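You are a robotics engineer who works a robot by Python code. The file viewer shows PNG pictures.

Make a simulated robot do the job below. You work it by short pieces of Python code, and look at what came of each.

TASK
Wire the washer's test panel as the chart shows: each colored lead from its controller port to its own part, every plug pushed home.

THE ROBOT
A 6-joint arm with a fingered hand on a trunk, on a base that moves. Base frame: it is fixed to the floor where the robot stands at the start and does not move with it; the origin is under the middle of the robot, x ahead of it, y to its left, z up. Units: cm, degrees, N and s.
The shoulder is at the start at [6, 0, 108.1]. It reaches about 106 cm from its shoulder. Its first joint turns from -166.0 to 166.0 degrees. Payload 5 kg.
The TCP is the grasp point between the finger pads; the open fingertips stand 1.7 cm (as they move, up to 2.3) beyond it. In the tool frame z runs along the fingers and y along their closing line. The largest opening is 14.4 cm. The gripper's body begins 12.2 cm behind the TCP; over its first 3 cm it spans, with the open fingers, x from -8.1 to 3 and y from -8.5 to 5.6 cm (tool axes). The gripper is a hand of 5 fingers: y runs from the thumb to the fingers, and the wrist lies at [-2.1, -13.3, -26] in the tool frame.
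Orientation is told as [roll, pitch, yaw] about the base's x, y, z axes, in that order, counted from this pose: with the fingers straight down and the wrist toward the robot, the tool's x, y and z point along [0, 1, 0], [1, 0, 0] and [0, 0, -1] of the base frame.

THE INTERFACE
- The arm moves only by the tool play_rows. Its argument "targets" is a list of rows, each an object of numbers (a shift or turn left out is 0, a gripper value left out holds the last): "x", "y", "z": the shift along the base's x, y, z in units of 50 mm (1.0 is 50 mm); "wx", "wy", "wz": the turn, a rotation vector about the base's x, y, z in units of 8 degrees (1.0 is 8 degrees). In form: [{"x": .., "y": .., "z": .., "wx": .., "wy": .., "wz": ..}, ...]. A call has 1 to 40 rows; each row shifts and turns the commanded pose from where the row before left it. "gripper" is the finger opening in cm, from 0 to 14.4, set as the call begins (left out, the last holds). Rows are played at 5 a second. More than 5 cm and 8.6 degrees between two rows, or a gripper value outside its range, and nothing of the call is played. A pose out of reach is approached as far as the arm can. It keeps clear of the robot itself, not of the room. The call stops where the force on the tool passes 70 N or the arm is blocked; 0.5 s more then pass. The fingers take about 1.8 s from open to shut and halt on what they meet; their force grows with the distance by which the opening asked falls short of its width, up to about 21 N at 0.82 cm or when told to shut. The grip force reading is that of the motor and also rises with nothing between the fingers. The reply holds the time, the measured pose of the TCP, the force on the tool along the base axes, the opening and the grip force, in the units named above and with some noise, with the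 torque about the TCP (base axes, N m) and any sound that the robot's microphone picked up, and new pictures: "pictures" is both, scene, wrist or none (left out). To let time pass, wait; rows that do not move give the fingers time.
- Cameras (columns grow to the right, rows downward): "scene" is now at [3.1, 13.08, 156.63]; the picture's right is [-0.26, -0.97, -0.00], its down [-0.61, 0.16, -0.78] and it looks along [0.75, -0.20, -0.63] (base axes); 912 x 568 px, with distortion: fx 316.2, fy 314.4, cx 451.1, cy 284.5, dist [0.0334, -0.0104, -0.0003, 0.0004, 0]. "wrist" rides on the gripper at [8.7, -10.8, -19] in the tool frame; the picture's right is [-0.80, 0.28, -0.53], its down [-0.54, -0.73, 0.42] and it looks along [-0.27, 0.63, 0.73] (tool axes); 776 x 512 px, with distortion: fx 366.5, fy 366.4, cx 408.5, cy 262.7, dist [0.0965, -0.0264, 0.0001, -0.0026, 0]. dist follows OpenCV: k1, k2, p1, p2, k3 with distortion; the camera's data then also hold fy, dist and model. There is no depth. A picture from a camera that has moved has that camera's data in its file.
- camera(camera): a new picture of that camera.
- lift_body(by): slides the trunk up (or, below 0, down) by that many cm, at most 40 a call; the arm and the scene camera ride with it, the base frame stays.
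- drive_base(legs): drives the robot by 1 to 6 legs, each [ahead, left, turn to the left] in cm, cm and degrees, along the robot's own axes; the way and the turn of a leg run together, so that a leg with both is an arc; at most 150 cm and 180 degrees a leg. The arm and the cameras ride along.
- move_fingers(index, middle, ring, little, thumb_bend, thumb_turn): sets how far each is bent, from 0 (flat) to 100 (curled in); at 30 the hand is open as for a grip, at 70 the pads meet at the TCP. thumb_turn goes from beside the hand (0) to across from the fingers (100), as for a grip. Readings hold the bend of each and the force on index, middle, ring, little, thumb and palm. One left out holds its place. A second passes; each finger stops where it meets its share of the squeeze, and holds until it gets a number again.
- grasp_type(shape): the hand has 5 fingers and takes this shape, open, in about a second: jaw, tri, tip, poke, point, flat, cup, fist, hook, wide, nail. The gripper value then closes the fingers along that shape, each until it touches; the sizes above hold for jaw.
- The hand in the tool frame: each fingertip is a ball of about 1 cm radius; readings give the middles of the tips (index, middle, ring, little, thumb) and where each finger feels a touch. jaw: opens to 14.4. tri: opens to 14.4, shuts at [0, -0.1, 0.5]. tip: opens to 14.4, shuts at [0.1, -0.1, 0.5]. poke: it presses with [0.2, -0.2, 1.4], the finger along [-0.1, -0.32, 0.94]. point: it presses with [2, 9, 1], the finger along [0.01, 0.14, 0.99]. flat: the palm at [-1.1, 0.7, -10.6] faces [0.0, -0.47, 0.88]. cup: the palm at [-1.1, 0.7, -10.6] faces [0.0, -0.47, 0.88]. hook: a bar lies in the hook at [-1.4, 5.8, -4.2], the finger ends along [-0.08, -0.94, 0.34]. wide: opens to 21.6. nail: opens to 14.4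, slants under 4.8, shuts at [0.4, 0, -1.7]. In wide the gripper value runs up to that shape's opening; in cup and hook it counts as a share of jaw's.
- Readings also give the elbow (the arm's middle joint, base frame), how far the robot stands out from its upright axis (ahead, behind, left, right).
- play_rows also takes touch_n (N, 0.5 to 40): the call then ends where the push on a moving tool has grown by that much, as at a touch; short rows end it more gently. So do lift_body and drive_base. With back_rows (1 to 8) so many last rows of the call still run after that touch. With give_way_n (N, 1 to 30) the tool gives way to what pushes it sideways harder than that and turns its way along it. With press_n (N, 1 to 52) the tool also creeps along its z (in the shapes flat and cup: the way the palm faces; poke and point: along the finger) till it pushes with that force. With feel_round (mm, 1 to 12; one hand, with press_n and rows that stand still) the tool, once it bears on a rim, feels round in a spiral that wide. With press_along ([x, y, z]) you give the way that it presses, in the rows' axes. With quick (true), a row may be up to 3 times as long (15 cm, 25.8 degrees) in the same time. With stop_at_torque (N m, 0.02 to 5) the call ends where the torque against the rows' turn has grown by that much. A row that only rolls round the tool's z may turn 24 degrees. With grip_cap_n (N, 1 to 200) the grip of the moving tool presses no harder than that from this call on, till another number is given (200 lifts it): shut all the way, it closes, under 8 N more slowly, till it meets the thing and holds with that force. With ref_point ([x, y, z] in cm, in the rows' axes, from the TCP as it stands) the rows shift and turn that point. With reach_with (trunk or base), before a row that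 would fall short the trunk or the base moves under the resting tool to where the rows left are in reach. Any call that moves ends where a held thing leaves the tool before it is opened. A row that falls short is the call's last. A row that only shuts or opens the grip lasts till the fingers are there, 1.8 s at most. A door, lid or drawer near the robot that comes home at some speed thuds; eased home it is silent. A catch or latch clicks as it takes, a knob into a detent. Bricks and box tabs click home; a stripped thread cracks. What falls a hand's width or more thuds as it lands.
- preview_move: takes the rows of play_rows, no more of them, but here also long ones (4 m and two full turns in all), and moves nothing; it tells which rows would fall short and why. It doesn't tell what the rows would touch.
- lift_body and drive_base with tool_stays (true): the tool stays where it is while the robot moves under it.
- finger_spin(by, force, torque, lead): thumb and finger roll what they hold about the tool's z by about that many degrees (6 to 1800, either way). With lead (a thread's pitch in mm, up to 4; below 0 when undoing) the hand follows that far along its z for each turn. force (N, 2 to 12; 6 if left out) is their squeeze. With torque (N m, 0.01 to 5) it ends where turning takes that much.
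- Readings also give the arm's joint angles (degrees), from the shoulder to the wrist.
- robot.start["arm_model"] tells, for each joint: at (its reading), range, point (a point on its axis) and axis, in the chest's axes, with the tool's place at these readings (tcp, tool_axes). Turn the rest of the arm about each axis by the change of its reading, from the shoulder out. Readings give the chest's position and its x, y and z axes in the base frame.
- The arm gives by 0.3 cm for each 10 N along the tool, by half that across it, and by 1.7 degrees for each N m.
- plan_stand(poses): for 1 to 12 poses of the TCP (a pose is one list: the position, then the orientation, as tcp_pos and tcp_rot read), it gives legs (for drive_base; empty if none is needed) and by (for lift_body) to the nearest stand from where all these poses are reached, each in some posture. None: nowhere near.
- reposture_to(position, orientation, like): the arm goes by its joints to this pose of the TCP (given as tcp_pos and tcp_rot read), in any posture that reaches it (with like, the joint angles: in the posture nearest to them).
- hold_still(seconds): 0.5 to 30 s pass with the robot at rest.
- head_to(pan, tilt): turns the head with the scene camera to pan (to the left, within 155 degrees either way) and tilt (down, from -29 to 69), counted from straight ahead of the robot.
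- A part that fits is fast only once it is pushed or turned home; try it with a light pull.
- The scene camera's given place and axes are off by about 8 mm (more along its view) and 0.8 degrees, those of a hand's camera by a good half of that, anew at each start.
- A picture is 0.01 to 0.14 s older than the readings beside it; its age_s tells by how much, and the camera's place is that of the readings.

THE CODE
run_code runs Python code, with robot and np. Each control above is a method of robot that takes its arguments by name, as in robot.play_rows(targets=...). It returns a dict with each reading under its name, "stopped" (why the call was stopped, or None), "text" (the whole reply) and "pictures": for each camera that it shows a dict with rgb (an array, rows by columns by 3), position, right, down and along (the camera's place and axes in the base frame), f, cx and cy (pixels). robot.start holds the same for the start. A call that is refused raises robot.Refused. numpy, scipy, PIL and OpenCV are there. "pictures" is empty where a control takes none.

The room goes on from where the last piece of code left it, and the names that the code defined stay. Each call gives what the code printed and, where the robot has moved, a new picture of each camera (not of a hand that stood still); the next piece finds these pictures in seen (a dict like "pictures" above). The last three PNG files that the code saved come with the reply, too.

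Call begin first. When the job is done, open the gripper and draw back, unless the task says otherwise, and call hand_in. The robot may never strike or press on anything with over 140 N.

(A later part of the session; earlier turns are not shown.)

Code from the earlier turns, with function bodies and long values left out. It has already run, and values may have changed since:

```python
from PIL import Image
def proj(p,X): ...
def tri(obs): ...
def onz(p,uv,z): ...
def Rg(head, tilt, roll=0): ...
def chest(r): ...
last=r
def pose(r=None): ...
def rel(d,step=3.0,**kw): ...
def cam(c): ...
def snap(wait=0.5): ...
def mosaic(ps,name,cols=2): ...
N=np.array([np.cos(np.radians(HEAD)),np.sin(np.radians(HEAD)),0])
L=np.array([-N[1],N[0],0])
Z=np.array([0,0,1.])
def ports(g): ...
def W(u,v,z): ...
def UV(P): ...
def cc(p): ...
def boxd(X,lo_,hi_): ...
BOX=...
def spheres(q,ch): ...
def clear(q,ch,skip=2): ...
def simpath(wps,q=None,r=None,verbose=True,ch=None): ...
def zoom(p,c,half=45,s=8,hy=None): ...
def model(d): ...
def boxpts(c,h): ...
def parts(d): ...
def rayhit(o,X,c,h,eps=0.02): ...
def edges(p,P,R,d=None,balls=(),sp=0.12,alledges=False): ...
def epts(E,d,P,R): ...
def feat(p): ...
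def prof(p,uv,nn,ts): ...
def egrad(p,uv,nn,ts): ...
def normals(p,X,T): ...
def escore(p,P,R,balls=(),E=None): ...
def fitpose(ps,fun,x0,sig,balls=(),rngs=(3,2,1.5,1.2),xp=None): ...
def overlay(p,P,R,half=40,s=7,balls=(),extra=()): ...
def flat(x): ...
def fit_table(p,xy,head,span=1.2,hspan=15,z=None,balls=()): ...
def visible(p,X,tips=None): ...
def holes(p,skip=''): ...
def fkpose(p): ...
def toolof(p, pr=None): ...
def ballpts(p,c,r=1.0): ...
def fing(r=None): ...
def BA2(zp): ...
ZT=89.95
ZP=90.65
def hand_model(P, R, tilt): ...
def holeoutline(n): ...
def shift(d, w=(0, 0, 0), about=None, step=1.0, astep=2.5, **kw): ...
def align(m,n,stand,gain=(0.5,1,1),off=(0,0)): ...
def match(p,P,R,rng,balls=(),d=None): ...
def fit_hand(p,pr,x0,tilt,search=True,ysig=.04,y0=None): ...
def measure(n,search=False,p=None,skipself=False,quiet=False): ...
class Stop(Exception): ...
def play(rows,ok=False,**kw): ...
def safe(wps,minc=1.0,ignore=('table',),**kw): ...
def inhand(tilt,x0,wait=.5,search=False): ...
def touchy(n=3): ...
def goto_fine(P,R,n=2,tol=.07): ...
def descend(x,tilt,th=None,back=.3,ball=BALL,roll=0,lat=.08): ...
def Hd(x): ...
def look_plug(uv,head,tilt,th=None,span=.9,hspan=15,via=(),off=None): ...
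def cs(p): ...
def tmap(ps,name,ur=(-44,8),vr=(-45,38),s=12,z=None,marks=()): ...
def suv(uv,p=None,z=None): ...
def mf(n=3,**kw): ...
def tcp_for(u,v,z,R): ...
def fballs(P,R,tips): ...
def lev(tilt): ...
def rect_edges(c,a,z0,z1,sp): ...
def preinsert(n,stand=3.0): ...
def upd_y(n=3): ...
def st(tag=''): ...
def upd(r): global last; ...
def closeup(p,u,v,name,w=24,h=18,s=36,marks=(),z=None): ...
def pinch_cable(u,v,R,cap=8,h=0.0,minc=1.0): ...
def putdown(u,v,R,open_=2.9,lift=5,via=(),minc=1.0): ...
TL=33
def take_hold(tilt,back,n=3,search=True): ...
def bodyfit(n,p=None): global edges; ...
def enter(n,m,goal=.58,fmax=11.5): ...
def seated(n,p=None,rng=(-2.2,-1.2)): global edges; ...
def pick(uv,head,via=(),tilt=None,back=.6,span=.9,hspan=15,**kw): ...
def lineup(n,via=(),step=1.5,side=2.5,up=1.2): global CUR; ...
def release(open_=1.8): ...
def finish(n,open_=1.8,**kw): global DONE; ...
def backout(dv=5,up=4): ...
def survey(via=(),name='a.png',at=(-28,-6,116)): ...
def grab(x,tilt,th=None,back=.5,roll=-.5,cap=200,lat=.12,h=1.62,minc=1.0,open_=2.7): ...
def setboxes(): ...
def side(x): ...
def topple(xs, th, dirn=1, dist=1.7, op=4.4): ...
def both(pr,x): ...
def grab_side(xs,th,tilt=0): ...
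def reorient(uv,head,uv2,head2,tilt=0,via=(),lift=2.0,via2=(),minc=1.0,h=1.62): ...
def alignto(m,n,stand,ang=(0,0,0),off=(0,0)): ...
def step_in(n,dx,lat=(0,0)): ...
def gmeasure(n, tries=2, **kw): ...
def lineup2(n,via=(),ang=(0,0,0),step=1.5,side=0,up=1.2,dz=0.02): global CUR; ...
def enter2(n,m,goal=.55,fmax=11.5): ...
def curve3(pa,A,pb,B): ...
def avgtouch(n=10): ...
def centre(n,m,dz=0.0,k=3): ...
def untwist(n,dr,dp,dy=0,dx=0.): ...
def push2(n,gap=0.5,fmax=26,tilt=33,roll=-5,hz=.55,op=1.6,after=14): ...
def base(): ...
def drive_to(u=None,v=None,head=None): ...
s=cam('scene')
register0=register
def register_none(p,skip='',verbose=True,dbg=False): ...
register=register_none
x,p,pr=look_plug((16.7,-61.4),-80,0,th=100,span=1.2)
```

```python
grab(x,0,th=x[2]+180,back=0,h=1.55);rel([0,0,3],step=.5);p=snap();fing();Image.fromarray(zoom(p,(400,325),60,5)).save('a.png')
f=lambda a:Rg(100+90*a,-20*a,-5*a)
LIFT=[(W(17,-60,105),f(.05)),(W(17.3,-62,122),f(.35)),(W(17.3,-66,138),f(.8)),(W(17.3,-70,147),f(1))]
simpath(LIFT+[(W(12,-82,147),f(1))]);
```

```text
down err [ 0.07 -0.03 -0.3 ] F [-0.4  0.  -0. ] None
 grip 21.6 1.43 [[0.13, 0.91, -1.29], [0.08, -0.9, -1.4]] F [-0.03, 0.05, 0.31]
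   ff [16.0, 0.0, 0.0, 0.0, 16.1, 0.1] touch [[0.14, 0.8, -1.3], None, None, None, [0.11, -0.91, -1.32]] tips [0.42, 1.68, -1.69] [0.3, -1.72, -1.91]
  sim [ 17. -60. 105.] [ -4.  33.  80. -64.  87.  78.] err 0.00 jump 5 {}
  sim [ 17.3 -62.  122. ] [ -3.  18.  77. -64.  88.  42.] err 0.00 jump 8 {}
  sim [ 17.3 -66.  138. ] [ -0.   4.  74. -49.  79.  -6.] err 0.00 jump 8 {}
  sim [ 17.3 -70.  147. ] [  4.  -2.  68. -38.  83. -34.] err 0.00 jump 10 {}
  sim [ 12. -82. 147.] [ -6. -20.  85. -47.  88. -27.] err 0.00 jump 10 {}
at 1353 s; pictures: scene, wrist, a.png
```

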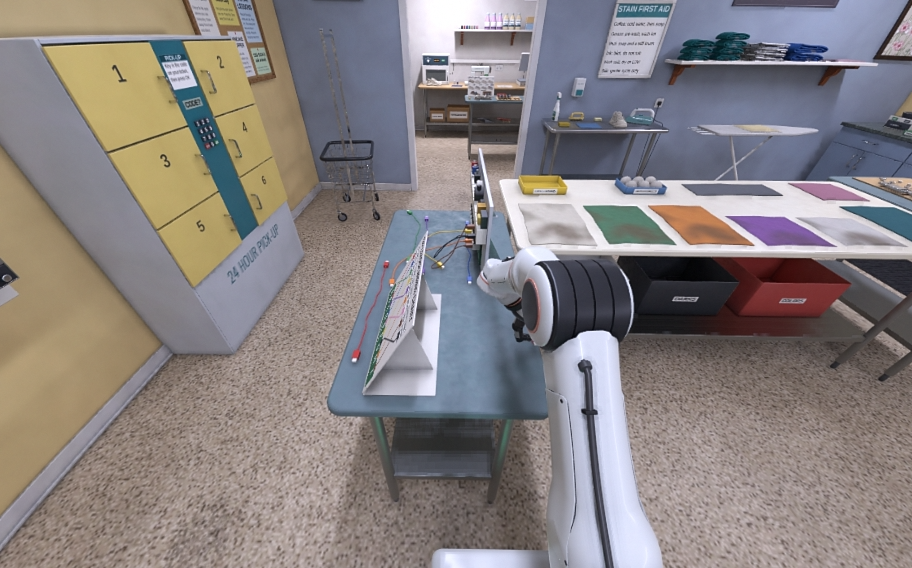

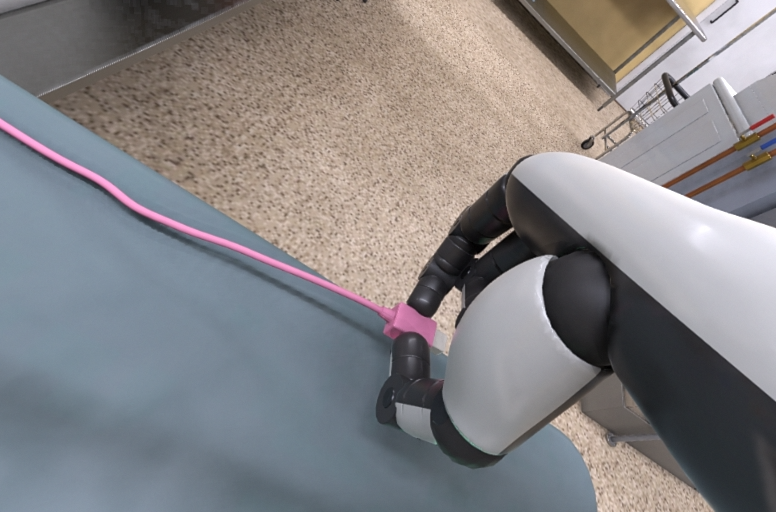

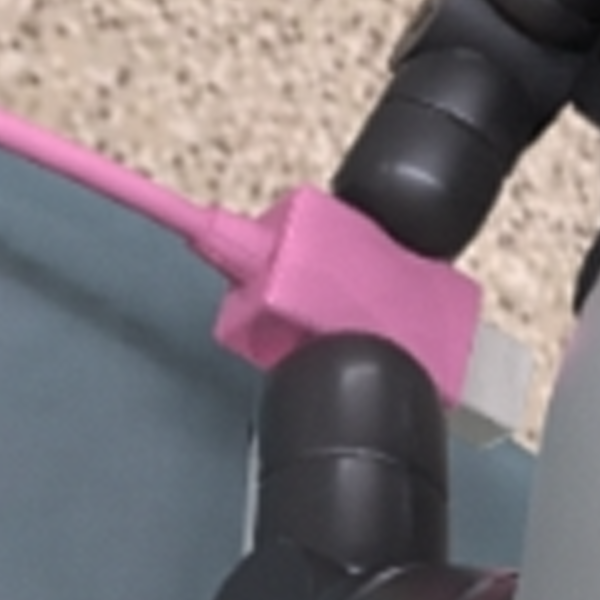

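```python
r=safe([(W(17.2,-62,112),Rg(100,-5)),(W(17.4,-68,128),Rg(118,-8))],step=.5,astep=3,touch_n=3);print(r['stopped'],mf());fing()
```

```text
None [-0.1   0.35 -0.48]
   ff [16.3, 0.0, 0.0, 0.0, 16.2, 0.0] touch [[0.32, 0.98, -1.42], None, None, None, [0.28, -0.99, -1.47]] tips [0.51, 1.58, -1.58] [0.48, -1.71, -1.82]
at 1370 s; pictures: scene, wrist
```

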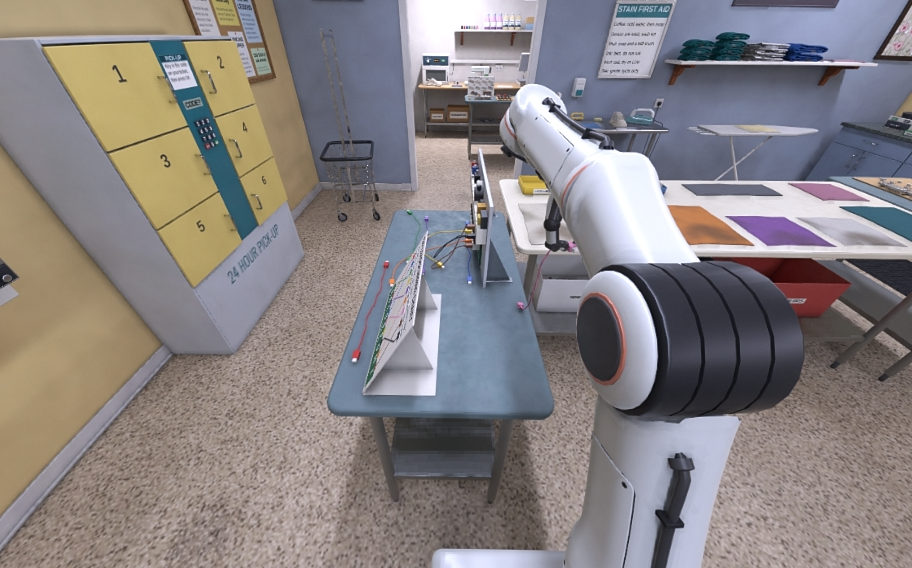

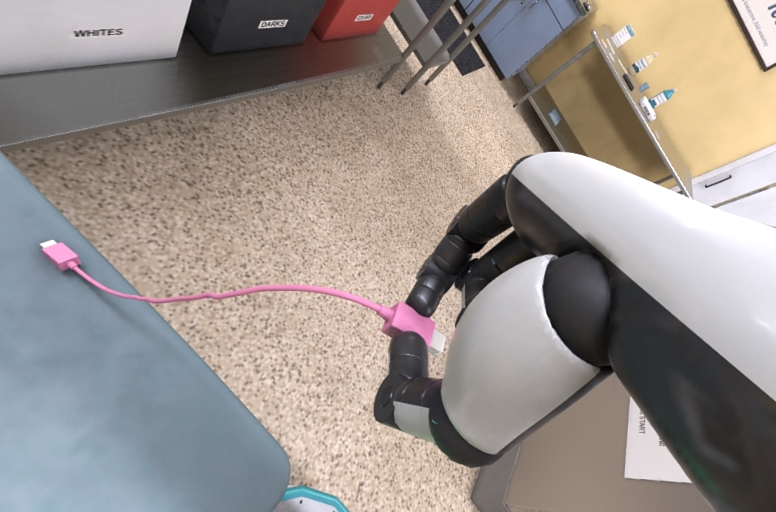

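```python
r=safe([(W(14,-66,138),Rg(160,-15,-3)),(W(12,-68,147),Rg(185,-20,-5))],step=.6,astep=3);upd(robot.hold_still(seconds=2));p=snap();s=cam('scene');fing()
```

```text
ff [16.8, 0.0, 0.0, 0.1, 16.8, 0.0] touch [[0.14, 0.87, -1.34], None, None, None, [0.26, -0.94, -1.47]] tips [0.41, 1.64, -1.74] [0.48, -1.71, -1.82]
at 1381 s; pictures: scene, wrist
```

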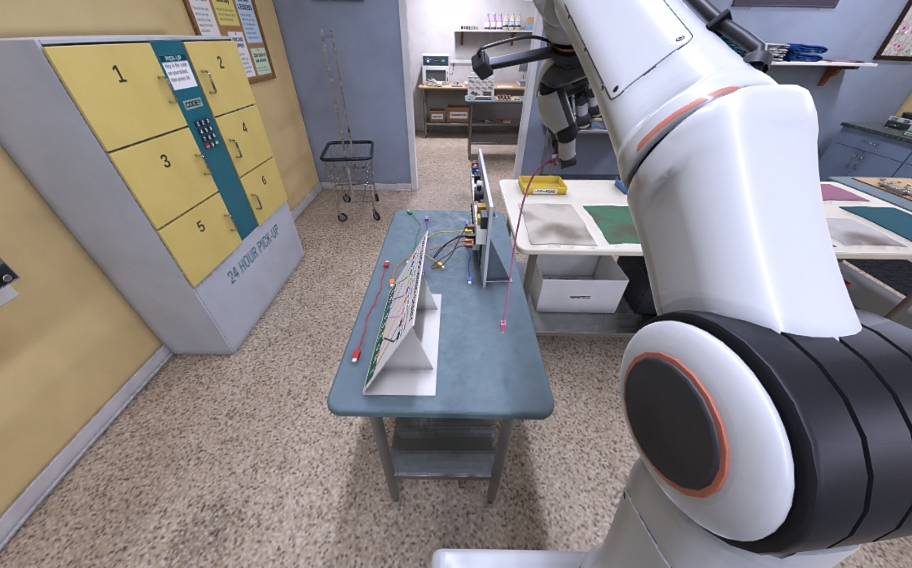

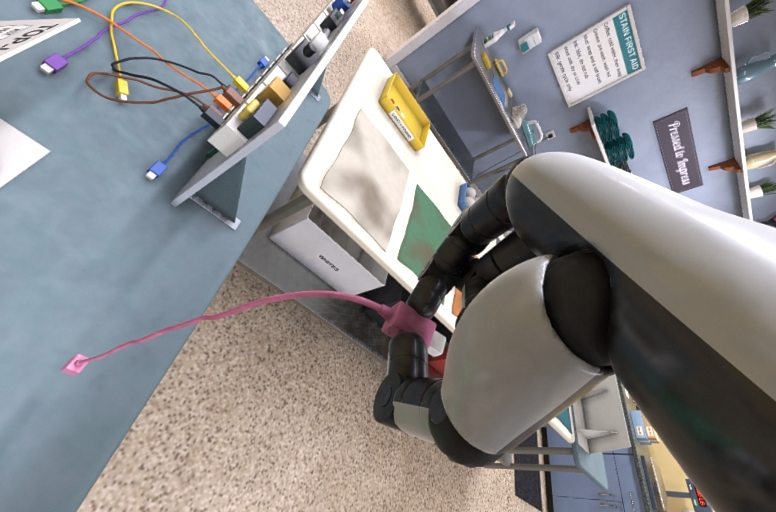

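```python
safe([(W(12,-78,147),Rg(185,-20,-5))],step=.8)
drive_to(8,-152);drive_to(-58,-155);drive_to(-88,-122);fing();p=snap()
```

```text
base [   7.6 -151.3    0. ] 100.4 None
base [ -58.1 -156.2    0. ] 101.3 None
base [ -87.6 -121.1    0. ] 100.5 None
   ff [17.1, 0.0, 0.1, 0.0, 17.2, 0.0] touch [[0.04, 0.93, -1.3], None, None, None, [0.16, -0.83, -1.52]] tips [0.41, 1.64, -1.74] [0.48, -1.71, -1.82]
at 1394 s; pictures: scene, wrist
```

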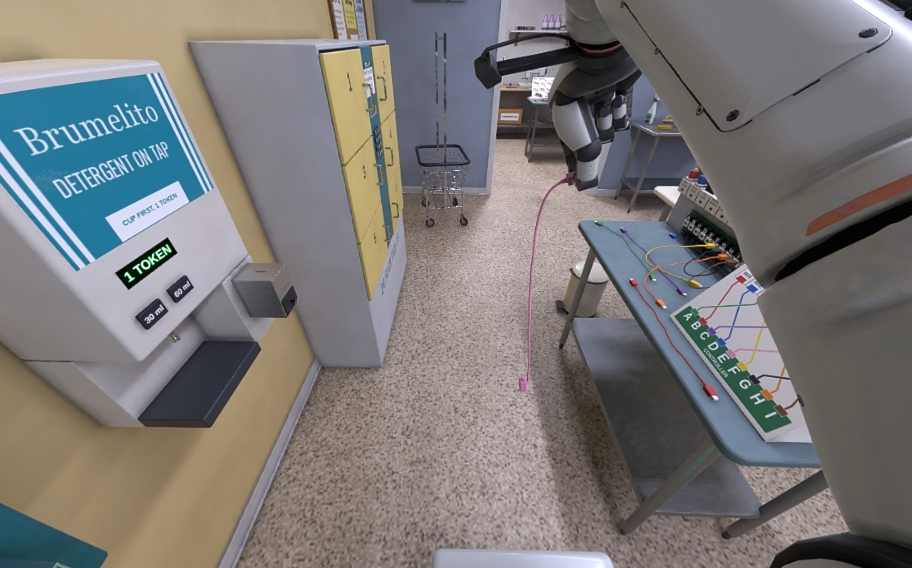

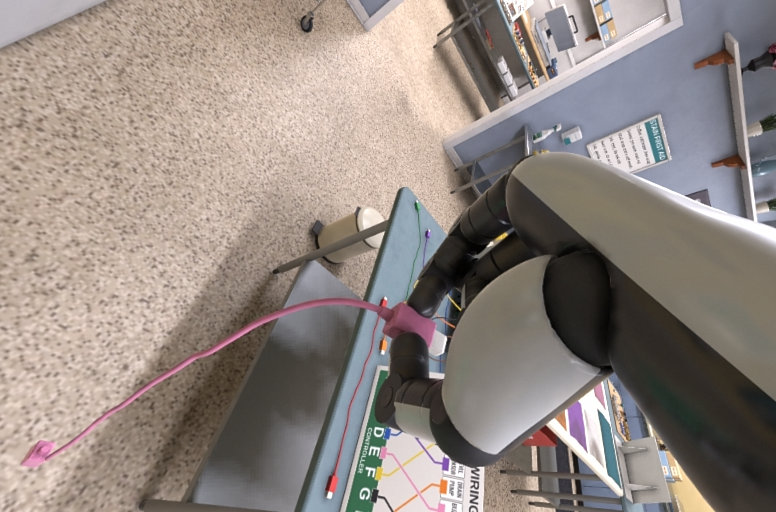

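```python
s=cam('scene');print(UV(onz(cs(s),(381,367),0)),UV(onz(cs(s),(405,262),0)))
drive_to(-86,9,0);drive_to(-78.6,9.0);register=register0;upd(robot.hold_still(seconds=2));p=snap();s=cam('scene');fing();print(UV(pose()[0]))
```

```text
[-148.53    6.69    0.  ] [-149.44  125.87    0.  ]
base [-86.2   9.3   0. ] -0.4 None
base [-78.5   9.    0. ] -0.4 None
   ff [16.5, 0.0, 0.0, 0.0, 16.3, 0.0] touch [[0.33, 0.88, -1.38], None, None, None, [0.35, -0.94, -1.47]] tips [0.5, 1.68, -1.72] [0.55, -1.74, -1.78]
[-27.82  -4.51 147.1 ]
at 1435 s; pictures: scene, wrist
```

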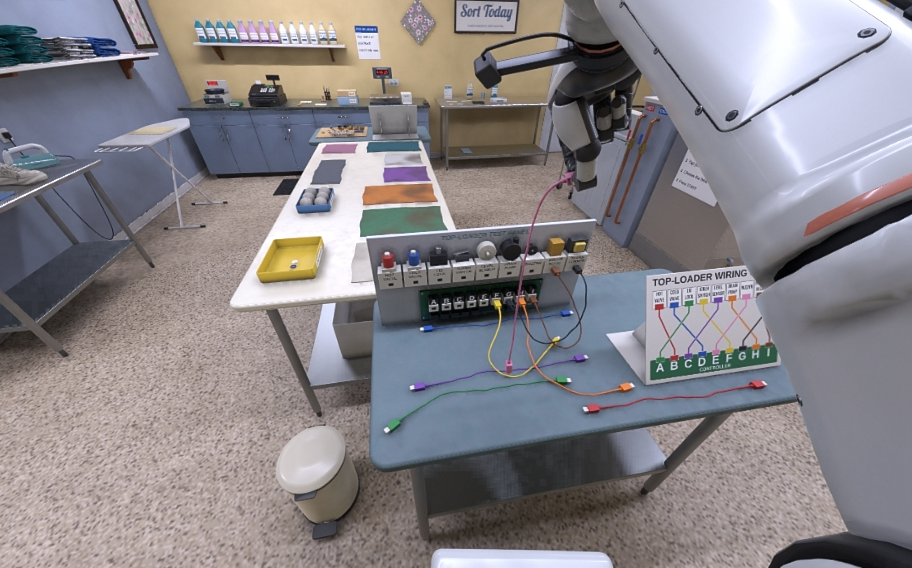

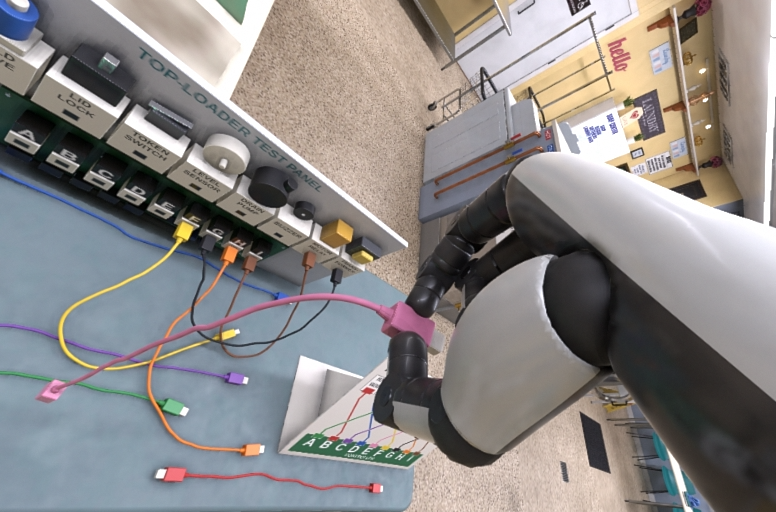

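```python
X,e=tri([(cc(p),(50,391)),(cs(s),(509,368))]);print(UV(X),e,UV(pose()[0]))
mosaic([zoom(p,(52,391),20,14),zoom(s,(509,368),20,14)],'a.png')
for d,nm in((N,'N'),(L,'L'),(Z,'Z')): print(nm,(proj(cc(p),X+d)-proj(cc(p),X))[0]*14,(proj(cs(s),X+d)-proj(cs(s),X))[0]*14)
```

```text
[-28.32   1.55 102.32] [1.3, 0.5] [-27.82  -4.51 147.1 ]
N [  75.53 -130.96] [-18.41 -47.04]
L [-166.8   -25.29] [-56.3    7.84]
Z [ 42.16 -12.4 ] [  7.13 -36.83]
at 1435 s; pictures: a.png
```

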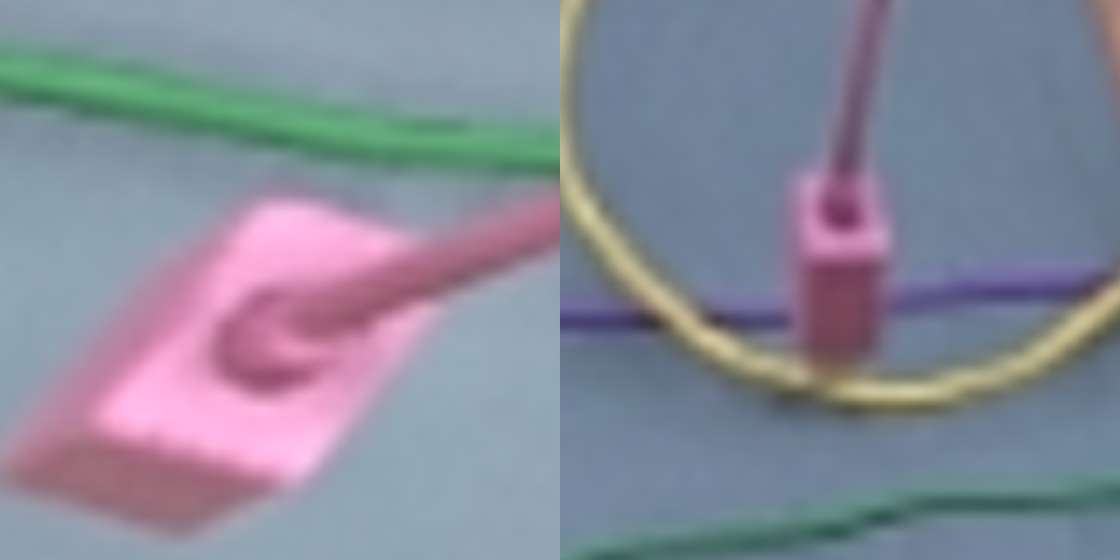

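```python
T0=np.array([-11.5,24.5]);dv=np.array([.56,.83])
def layp(xx,h,hd,t,ro=0):
    R=Rg(hd,t,ro);a=T0-dv*xx;return (tcp_for(a[0],a[1],ZT+h,R),R)
w1=[layp(6,58,60,-20,-5)];w2=[layp(6,51,60,-20,-5),layp(7,48,60,-20,-5),layp(13,43,60,-20,-4),layp(20,36,62,-18,-3)]
w3=[layp(28,25,75,-12,-2),layp(35,14,100,-6,-1),(tcp_for(-32,-9,ZT+6,Rg(130,0,-.5)),Rg(130,0,-.5))]
simpath(w1+w2+w3)
safe(w1,step=1.2,astep=3);upd(robot.hold_still(seconds=3));p=snap();s=cam('scene')
```

```text
sim [-15.35  18.72 146.43] [ -38.   39.   12. -117.  152.  -32.] err 1.48 jump 18 {}
  sim [-15.35  18.72 139.43] [-38.  26.  43. -95. 131.  -1.] err 1.48 jump 18 {}
  sim [-15.91  17.89 136.43] [-37.  21.  55. -89. 123.   9.] err 1.48 jump 18 {}
  sim [-19.29  12.93 131.43] [-34.   9.  78. -80. 108.  22.] err 1.48 jump 18 {}
  sim [-23.17   7.16 124.4 ] [-28.  -2. 100. -70.  89.  33.] err 1.48 jump 18 {}
  sim [-27.43   0.6  113.31] [-13. -15. 128. -53.  50.  34.] err 1.48 jump 18 {}
  sim [-31.07  -5.08 102.25] [ 14. -13. 141.  31.  20. -63.] err 1.48 jump 34 {}
  sim [-31.81  -9.3   94.2 ] [  30.   11.  129.   46.   49. -130.] err 1.48 jump 34 {}
  sim [-15.35  18.72 146.43] [ -38.   39.   12. -117.  152.  -32.] err 1.48 jump 18 {}
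Traceback (most recent call last):
  File "code158", line 7, in <module>
    safe(w1,step=1.2,astep=3);upd(robot.hold_still(seconds=3));p=snap();s=cam('scene')
    ~~~~^^^^^^^^^^^^^^^^^^^^^
  File "code34", line 14, in safe
    simpath(wps);raise Stop('unsafe err %.2f jump %d %s'%(e,j,bad))
                 ^^^^^^^^^^^^^^^^^^^^^^^^^^^^^^^^^^^^^^^^^^^^^^^^^^
Stop: unsafe err 1.48 jump 17 {}
at 1435 s; pictures: none, as the robot has not moved
```

```python
w1=[layp(6,54,76,-15,-12)];w2=[layp(6,50,74,-15,-12),layp(7,48,72,-15,-10),layp(13,43,70,-15,-8),layp(20,36,70,-15,-5)]
q,e,j,cl=simpath(w1+w2)
safe(w1,step=1.0,astep=3);upd(robot.hold_still(seconds=3));p=snap();s=cam('scene')
```

```text
sim [-14.88  18.66 142.39] [-38.  10.  63. -77. 100.  13.] err 0.00 jump 6 {}
  sim [-14.91  18.66 138.39] [-38.   9.  71. -77.  97.  20.] err 0.00 jump 8 {}
  sim [-15.55  17.86 136.37] [-37.   8.  74. -76.  97.  22.] err 0.00 jump 8 {}
  sim [-18.98  12.91 131.37] [-33.   0.  89. -71.  89.  28.] err 0.00 jump 8 {}
  sim [-22.97   7.15 124.36] [-26.  -8. 106. -65.  77.  33.] err 0.00 jump 8 {}
at 1448 s; pictures: scene, wrist
```

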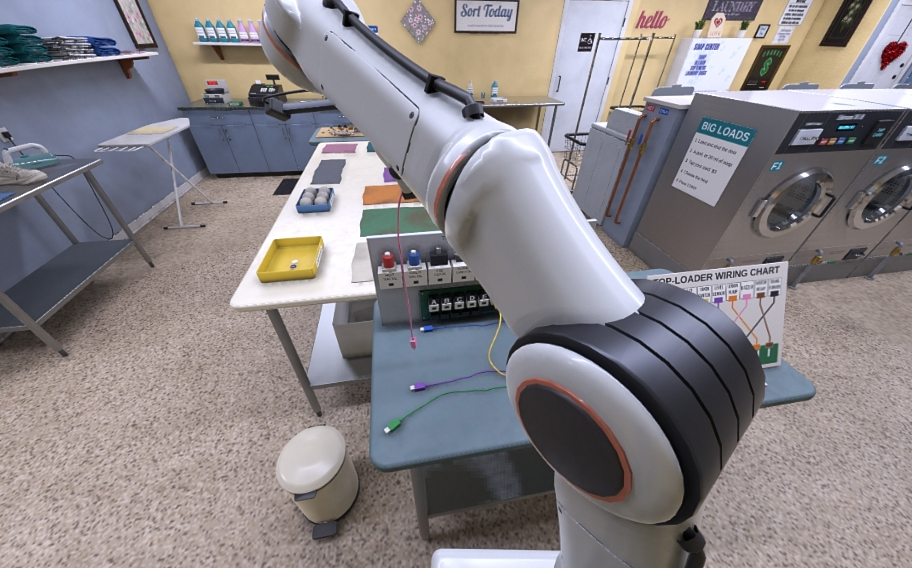

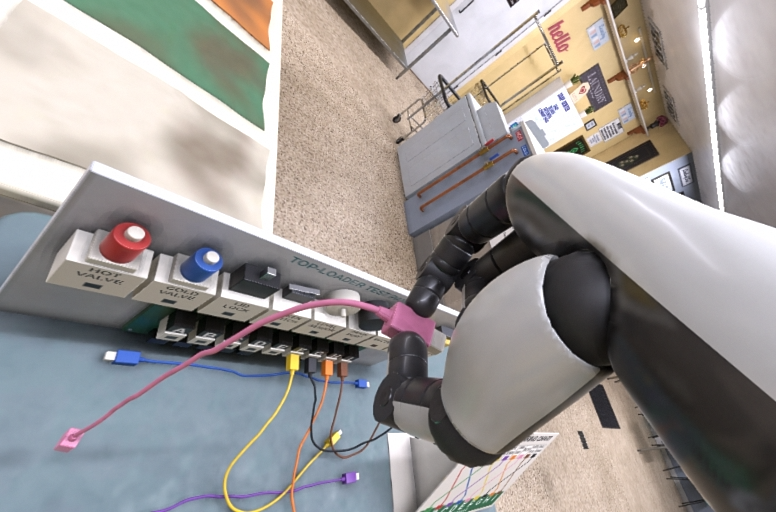

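```python
X,e=tri([(cc(p),(69,439)),(cs(s),(413,343))]);print(UV(X),e)
safe(w2,step=.5,astep=3);p=snap();s=cam('scene');tmap([p,s],'a.png')
```

```text
[-12.73  23.42  97.91] [0.2, 0.0]
at 1461 s; pictures: scene, wrist, a.png
```

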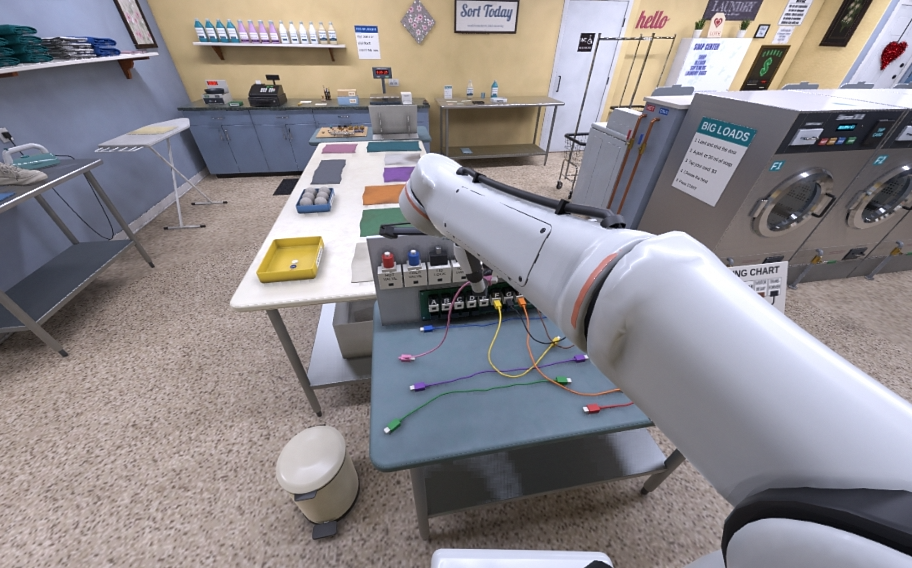

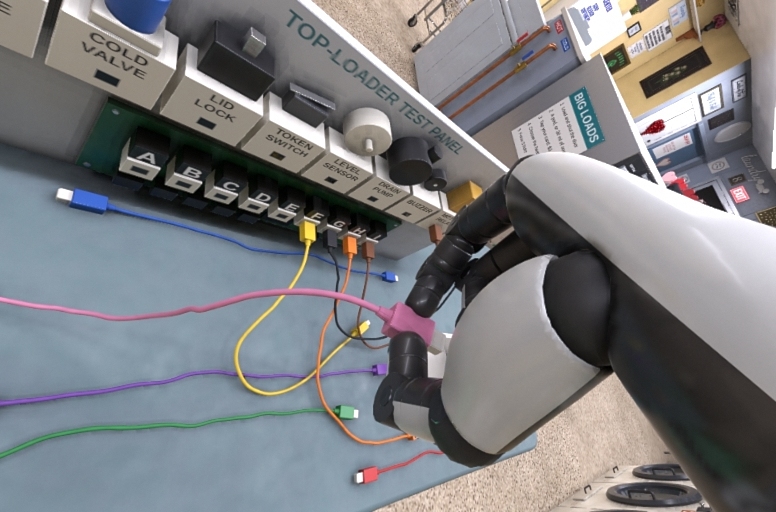

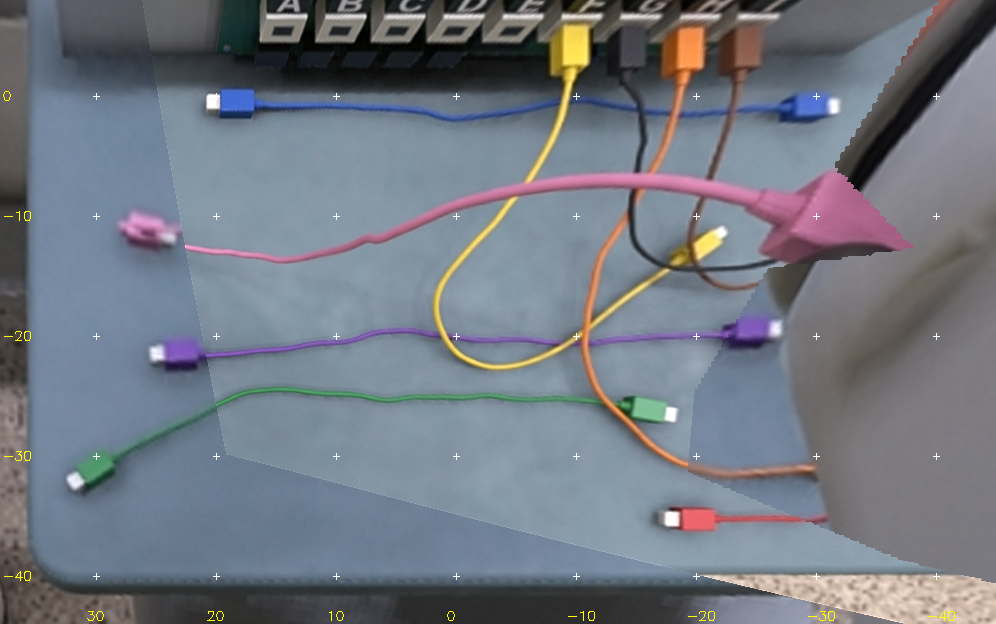

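```python
z0=zoom(s,(408,356),20,10)
safe([layp(30,36,72,-15,-5)],step=.5,astep=3);p=snap();s=cam('scene');mosaic([z0,zoom(s,(418,360),20,10)],'b.png');tmap([p,s],'a.png')
```

```text
at 1466 s; pictures: scene, wrist, b.png, a.png
```

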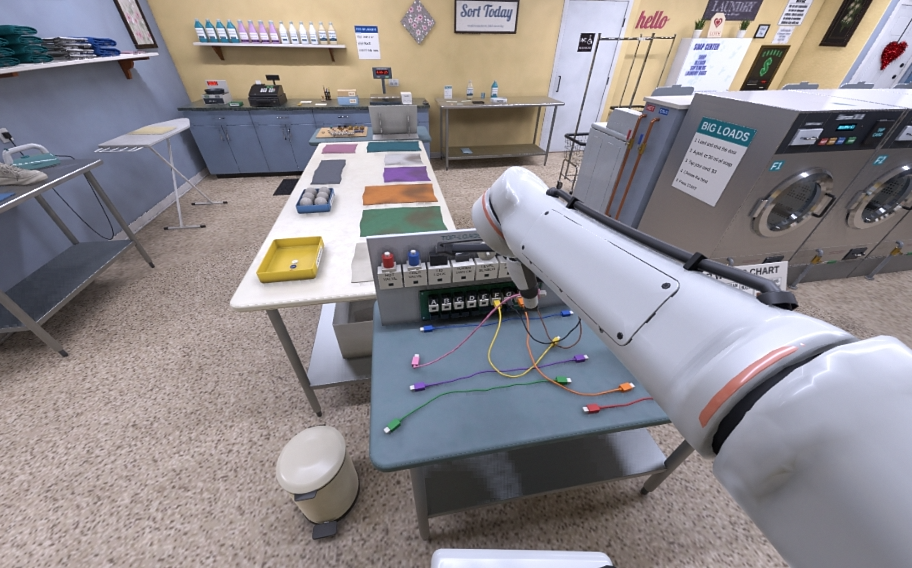

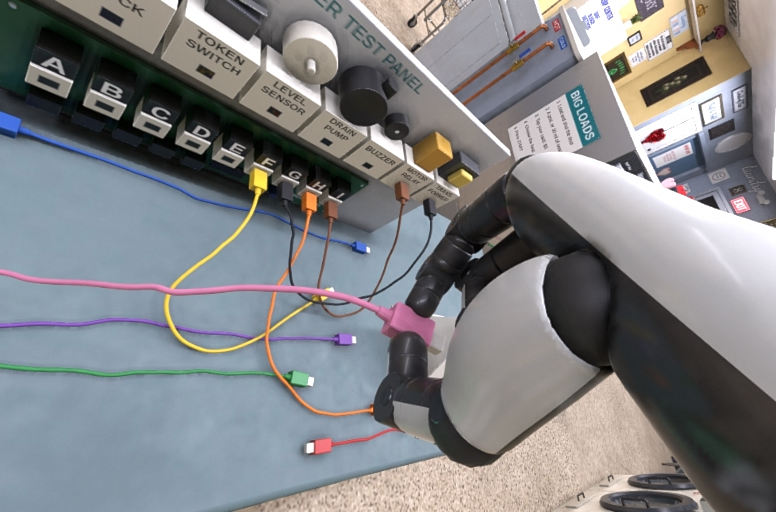

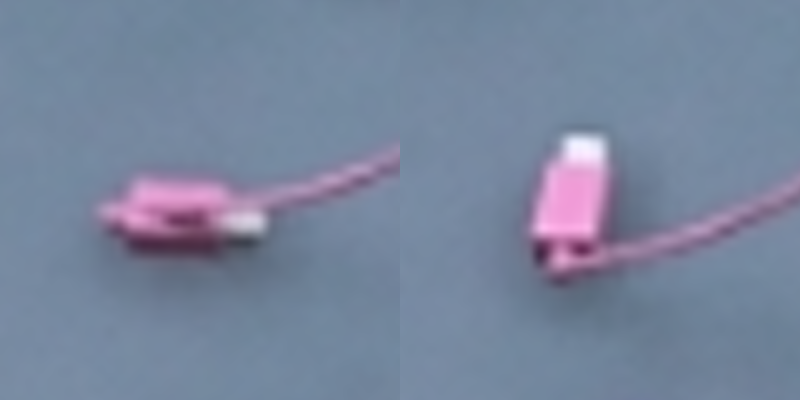

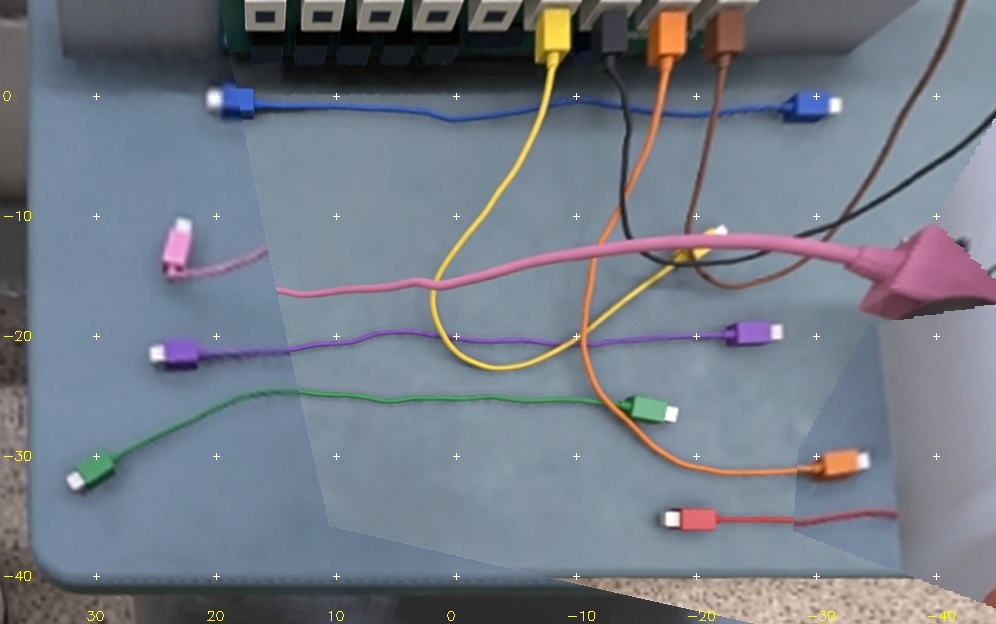

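```python
upd(robot.lift_body(by=-8));safe([layp(35,27,80,-12,-3)],step=.8,astep=3);upd(robot.lift_body(by=-11));print(chest(last)[0])
R=Rg(130,0,-.5)
safe([(tcp_for(-32,-8,ZT+11,Rg(105,-4,-1)),Rg(105,-4,-1)),(tcp_for(-32.5,-9,ZT+6,R),R)],step=.8,astep=3);p=snap();s=cam('scene');tmap([p,s],'a.png')
```

```text
[12.3   4.16 96.49]
at 1476 s; pictures: scene, wrist, a.png
```

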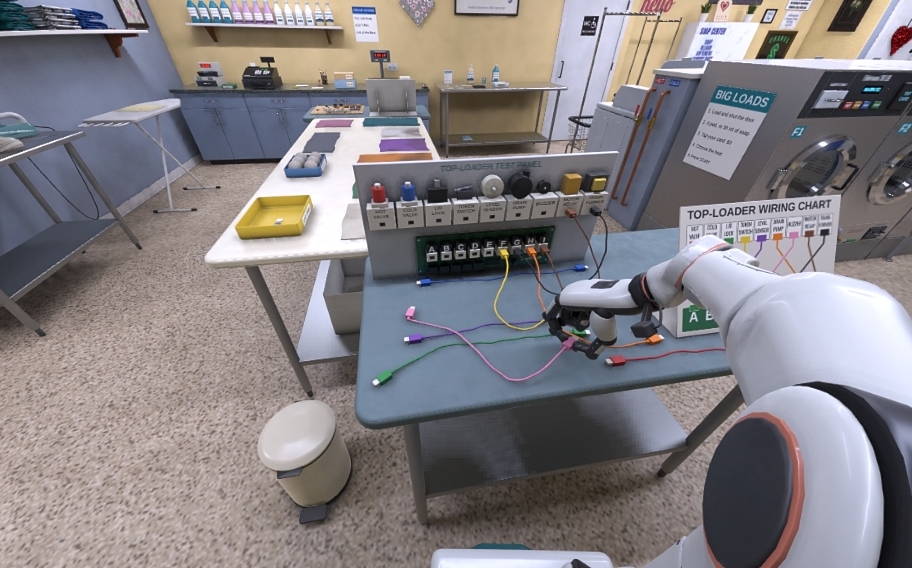

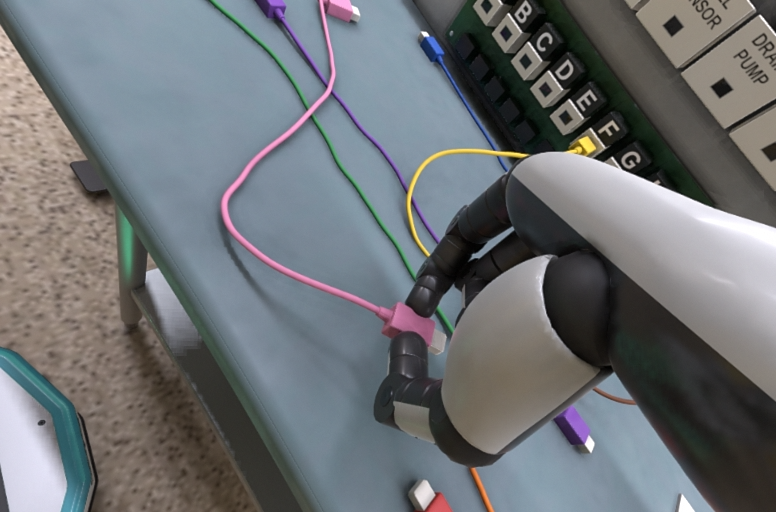

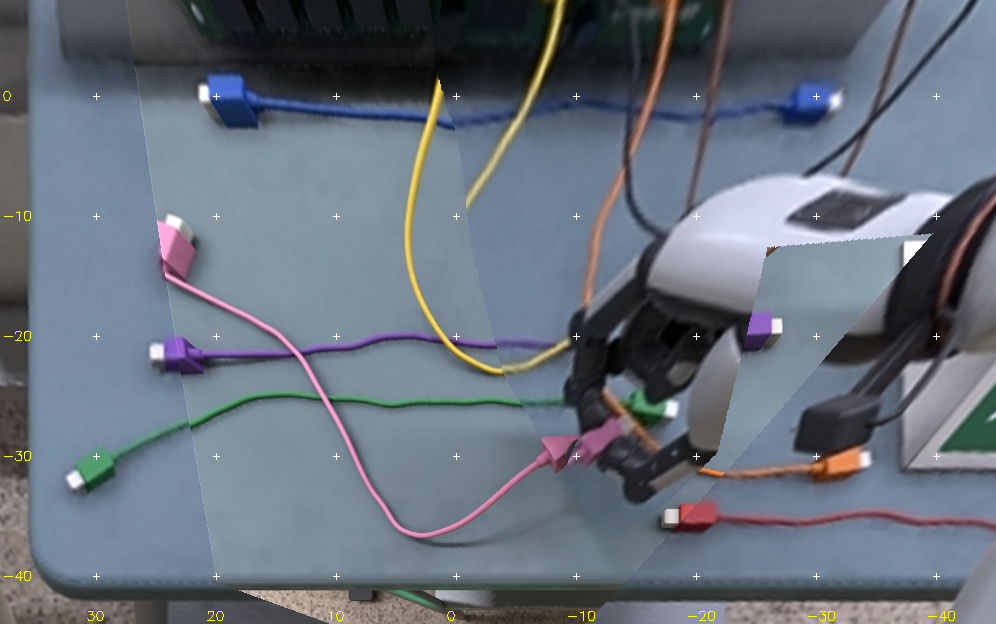

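```python
putdown(-32.5,-9,R,open_=2.7);p,s=survey(at=(-30,0,114))
```

```text
put F [ 0.3 -0.3  0.6] ball h 1.36
at 1490 s; pictures: scene, wrist, a.png
```

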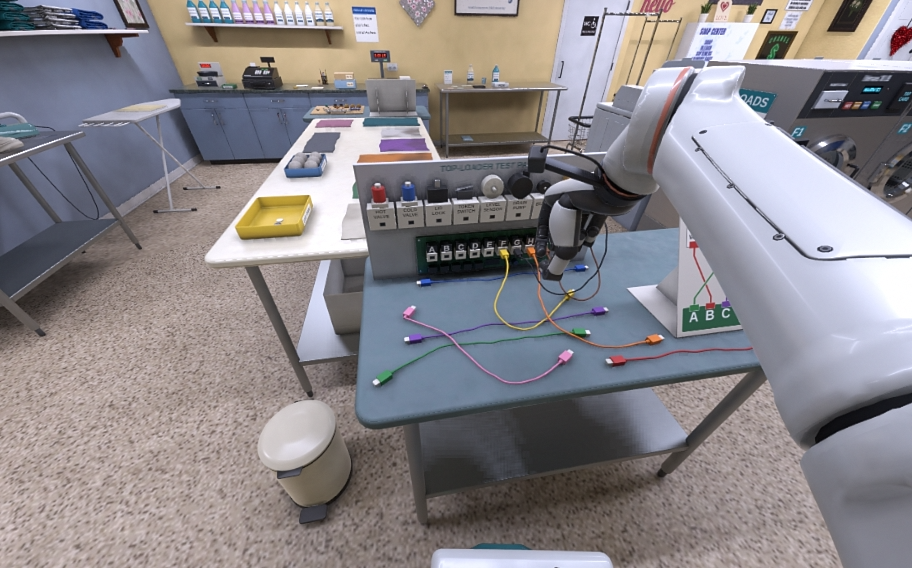

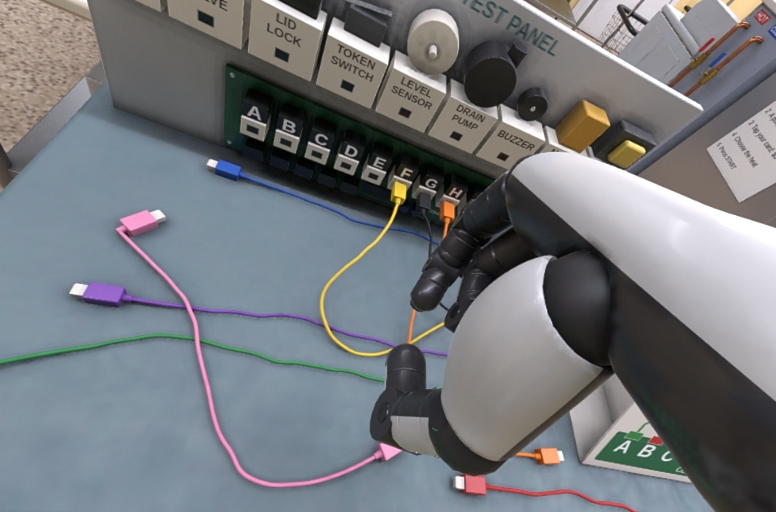

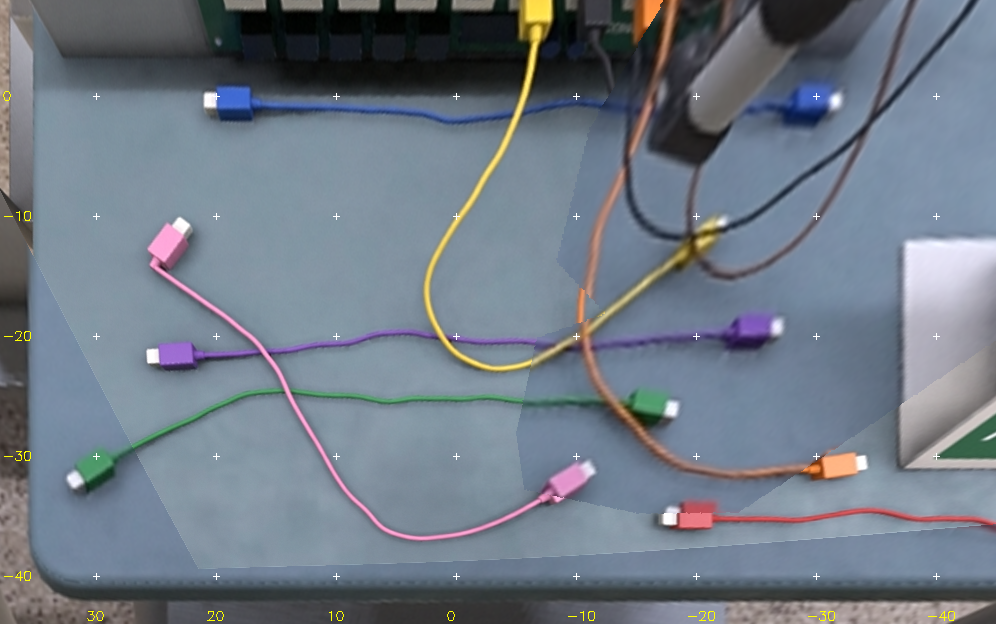

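```python
x=pick((-12.4,23.9),-25,via=[(W(-24,18,108),Rg(10,28))],back=.7,h=1.66)
```

```text
plug [-12.77  23.8   90.65] head -27.0 e 0.15
 down err [ 0.01 -0.15 -0.01] F [-0.3  0.1  0. ] None
 grip 20.9 1.2 [[0.16, 0.75, -1.09], [0.07, -0.97, -1.18]] F [-0.03, 0.35, 0.18]
 hold: contact [-0.65  0.11  0.95] plug [ 0.07  0.11  0.71 -0.89  1.46  1.8 ] e 0.20 gf 20.5
at 1509 s; pictures: scene, wrist, a.png
```

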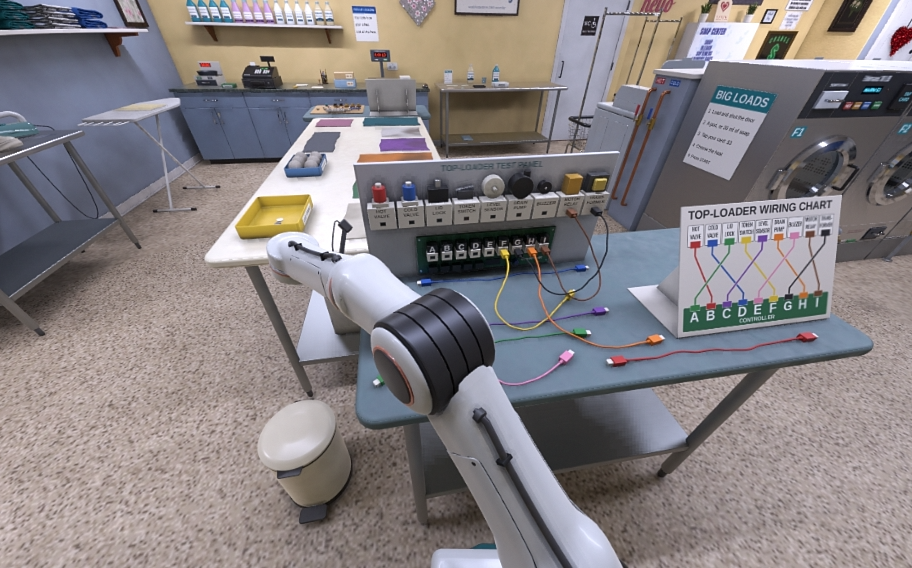

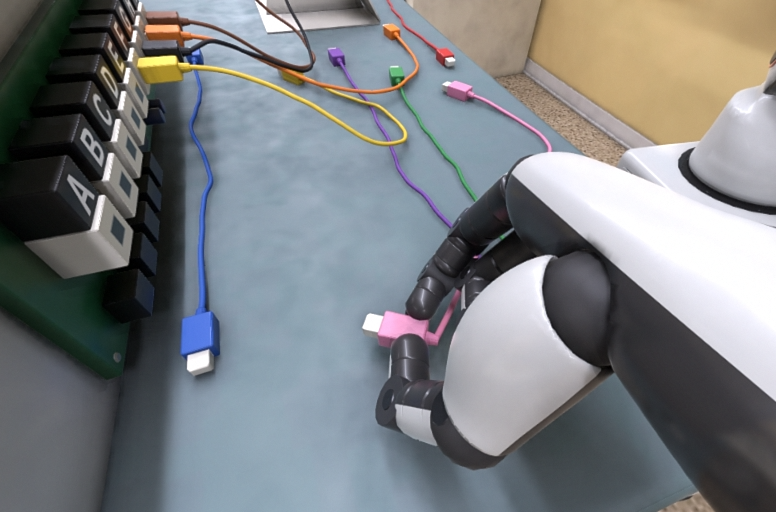

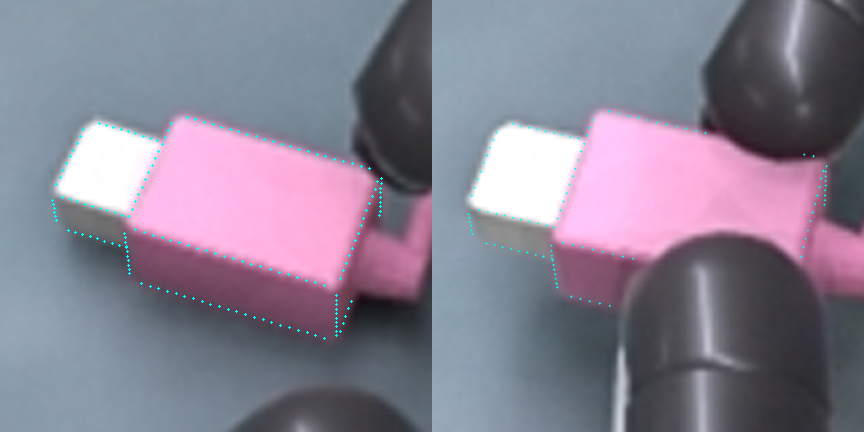

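```python
m,ims=lineup2('E',via=[(W(-10,19,98),Rg(0,TL)),(W(-9,8,101),Rg(10,TL))],ang=(-4.5,2.5,0),side=2,dz=0);mosaic(ims,'a.png',2)
```

```text
clear {'plugF': (1.4, 'h5')}
  meas E tip [-1.61  0.12 -0.04] rpy [-0.9 -1.4  1.3] hand [ 0.13  0.07  0.57 -1.32  0.25  2.91] e 0.19  gf 20.8 F [ 0.3 -0.2 -0.2]
  meas E tip [-0.93 -0.01 -0.11] rpy [-3.4  2.6 -0.7] hand [ 0.12  0.07  0.57 -1.24  0.38  2.8 ] e 0.18  gf 20.5 F [-0.3  0.  -0.3]
  meas E tip [-0.45 -0.    0.03] rpy [-3.2  3.3 -0.5] hand [ 0.11  0.09  0.6  -1.13  1.05  2.42] e 0.19  gf 20.5 F [-0.3 -0.4  0.1]
 contact [-0.6   0.1   1.01] [(1.0, 'plugF', 'h5'), (2.2, 'low', 'h2')]
   ff [18.6, 0.0, 0.1, 0.0, 18.6, 0.0] touch [[0.06, 0.9, -1.1], None, None, None, [-0.07, -0.93, -1.22]] tips [0.4, 1.5, -1.55] [0.25, -1.76, -1.8]
at 1521 s; pictures: scene, wrist, a.png
```

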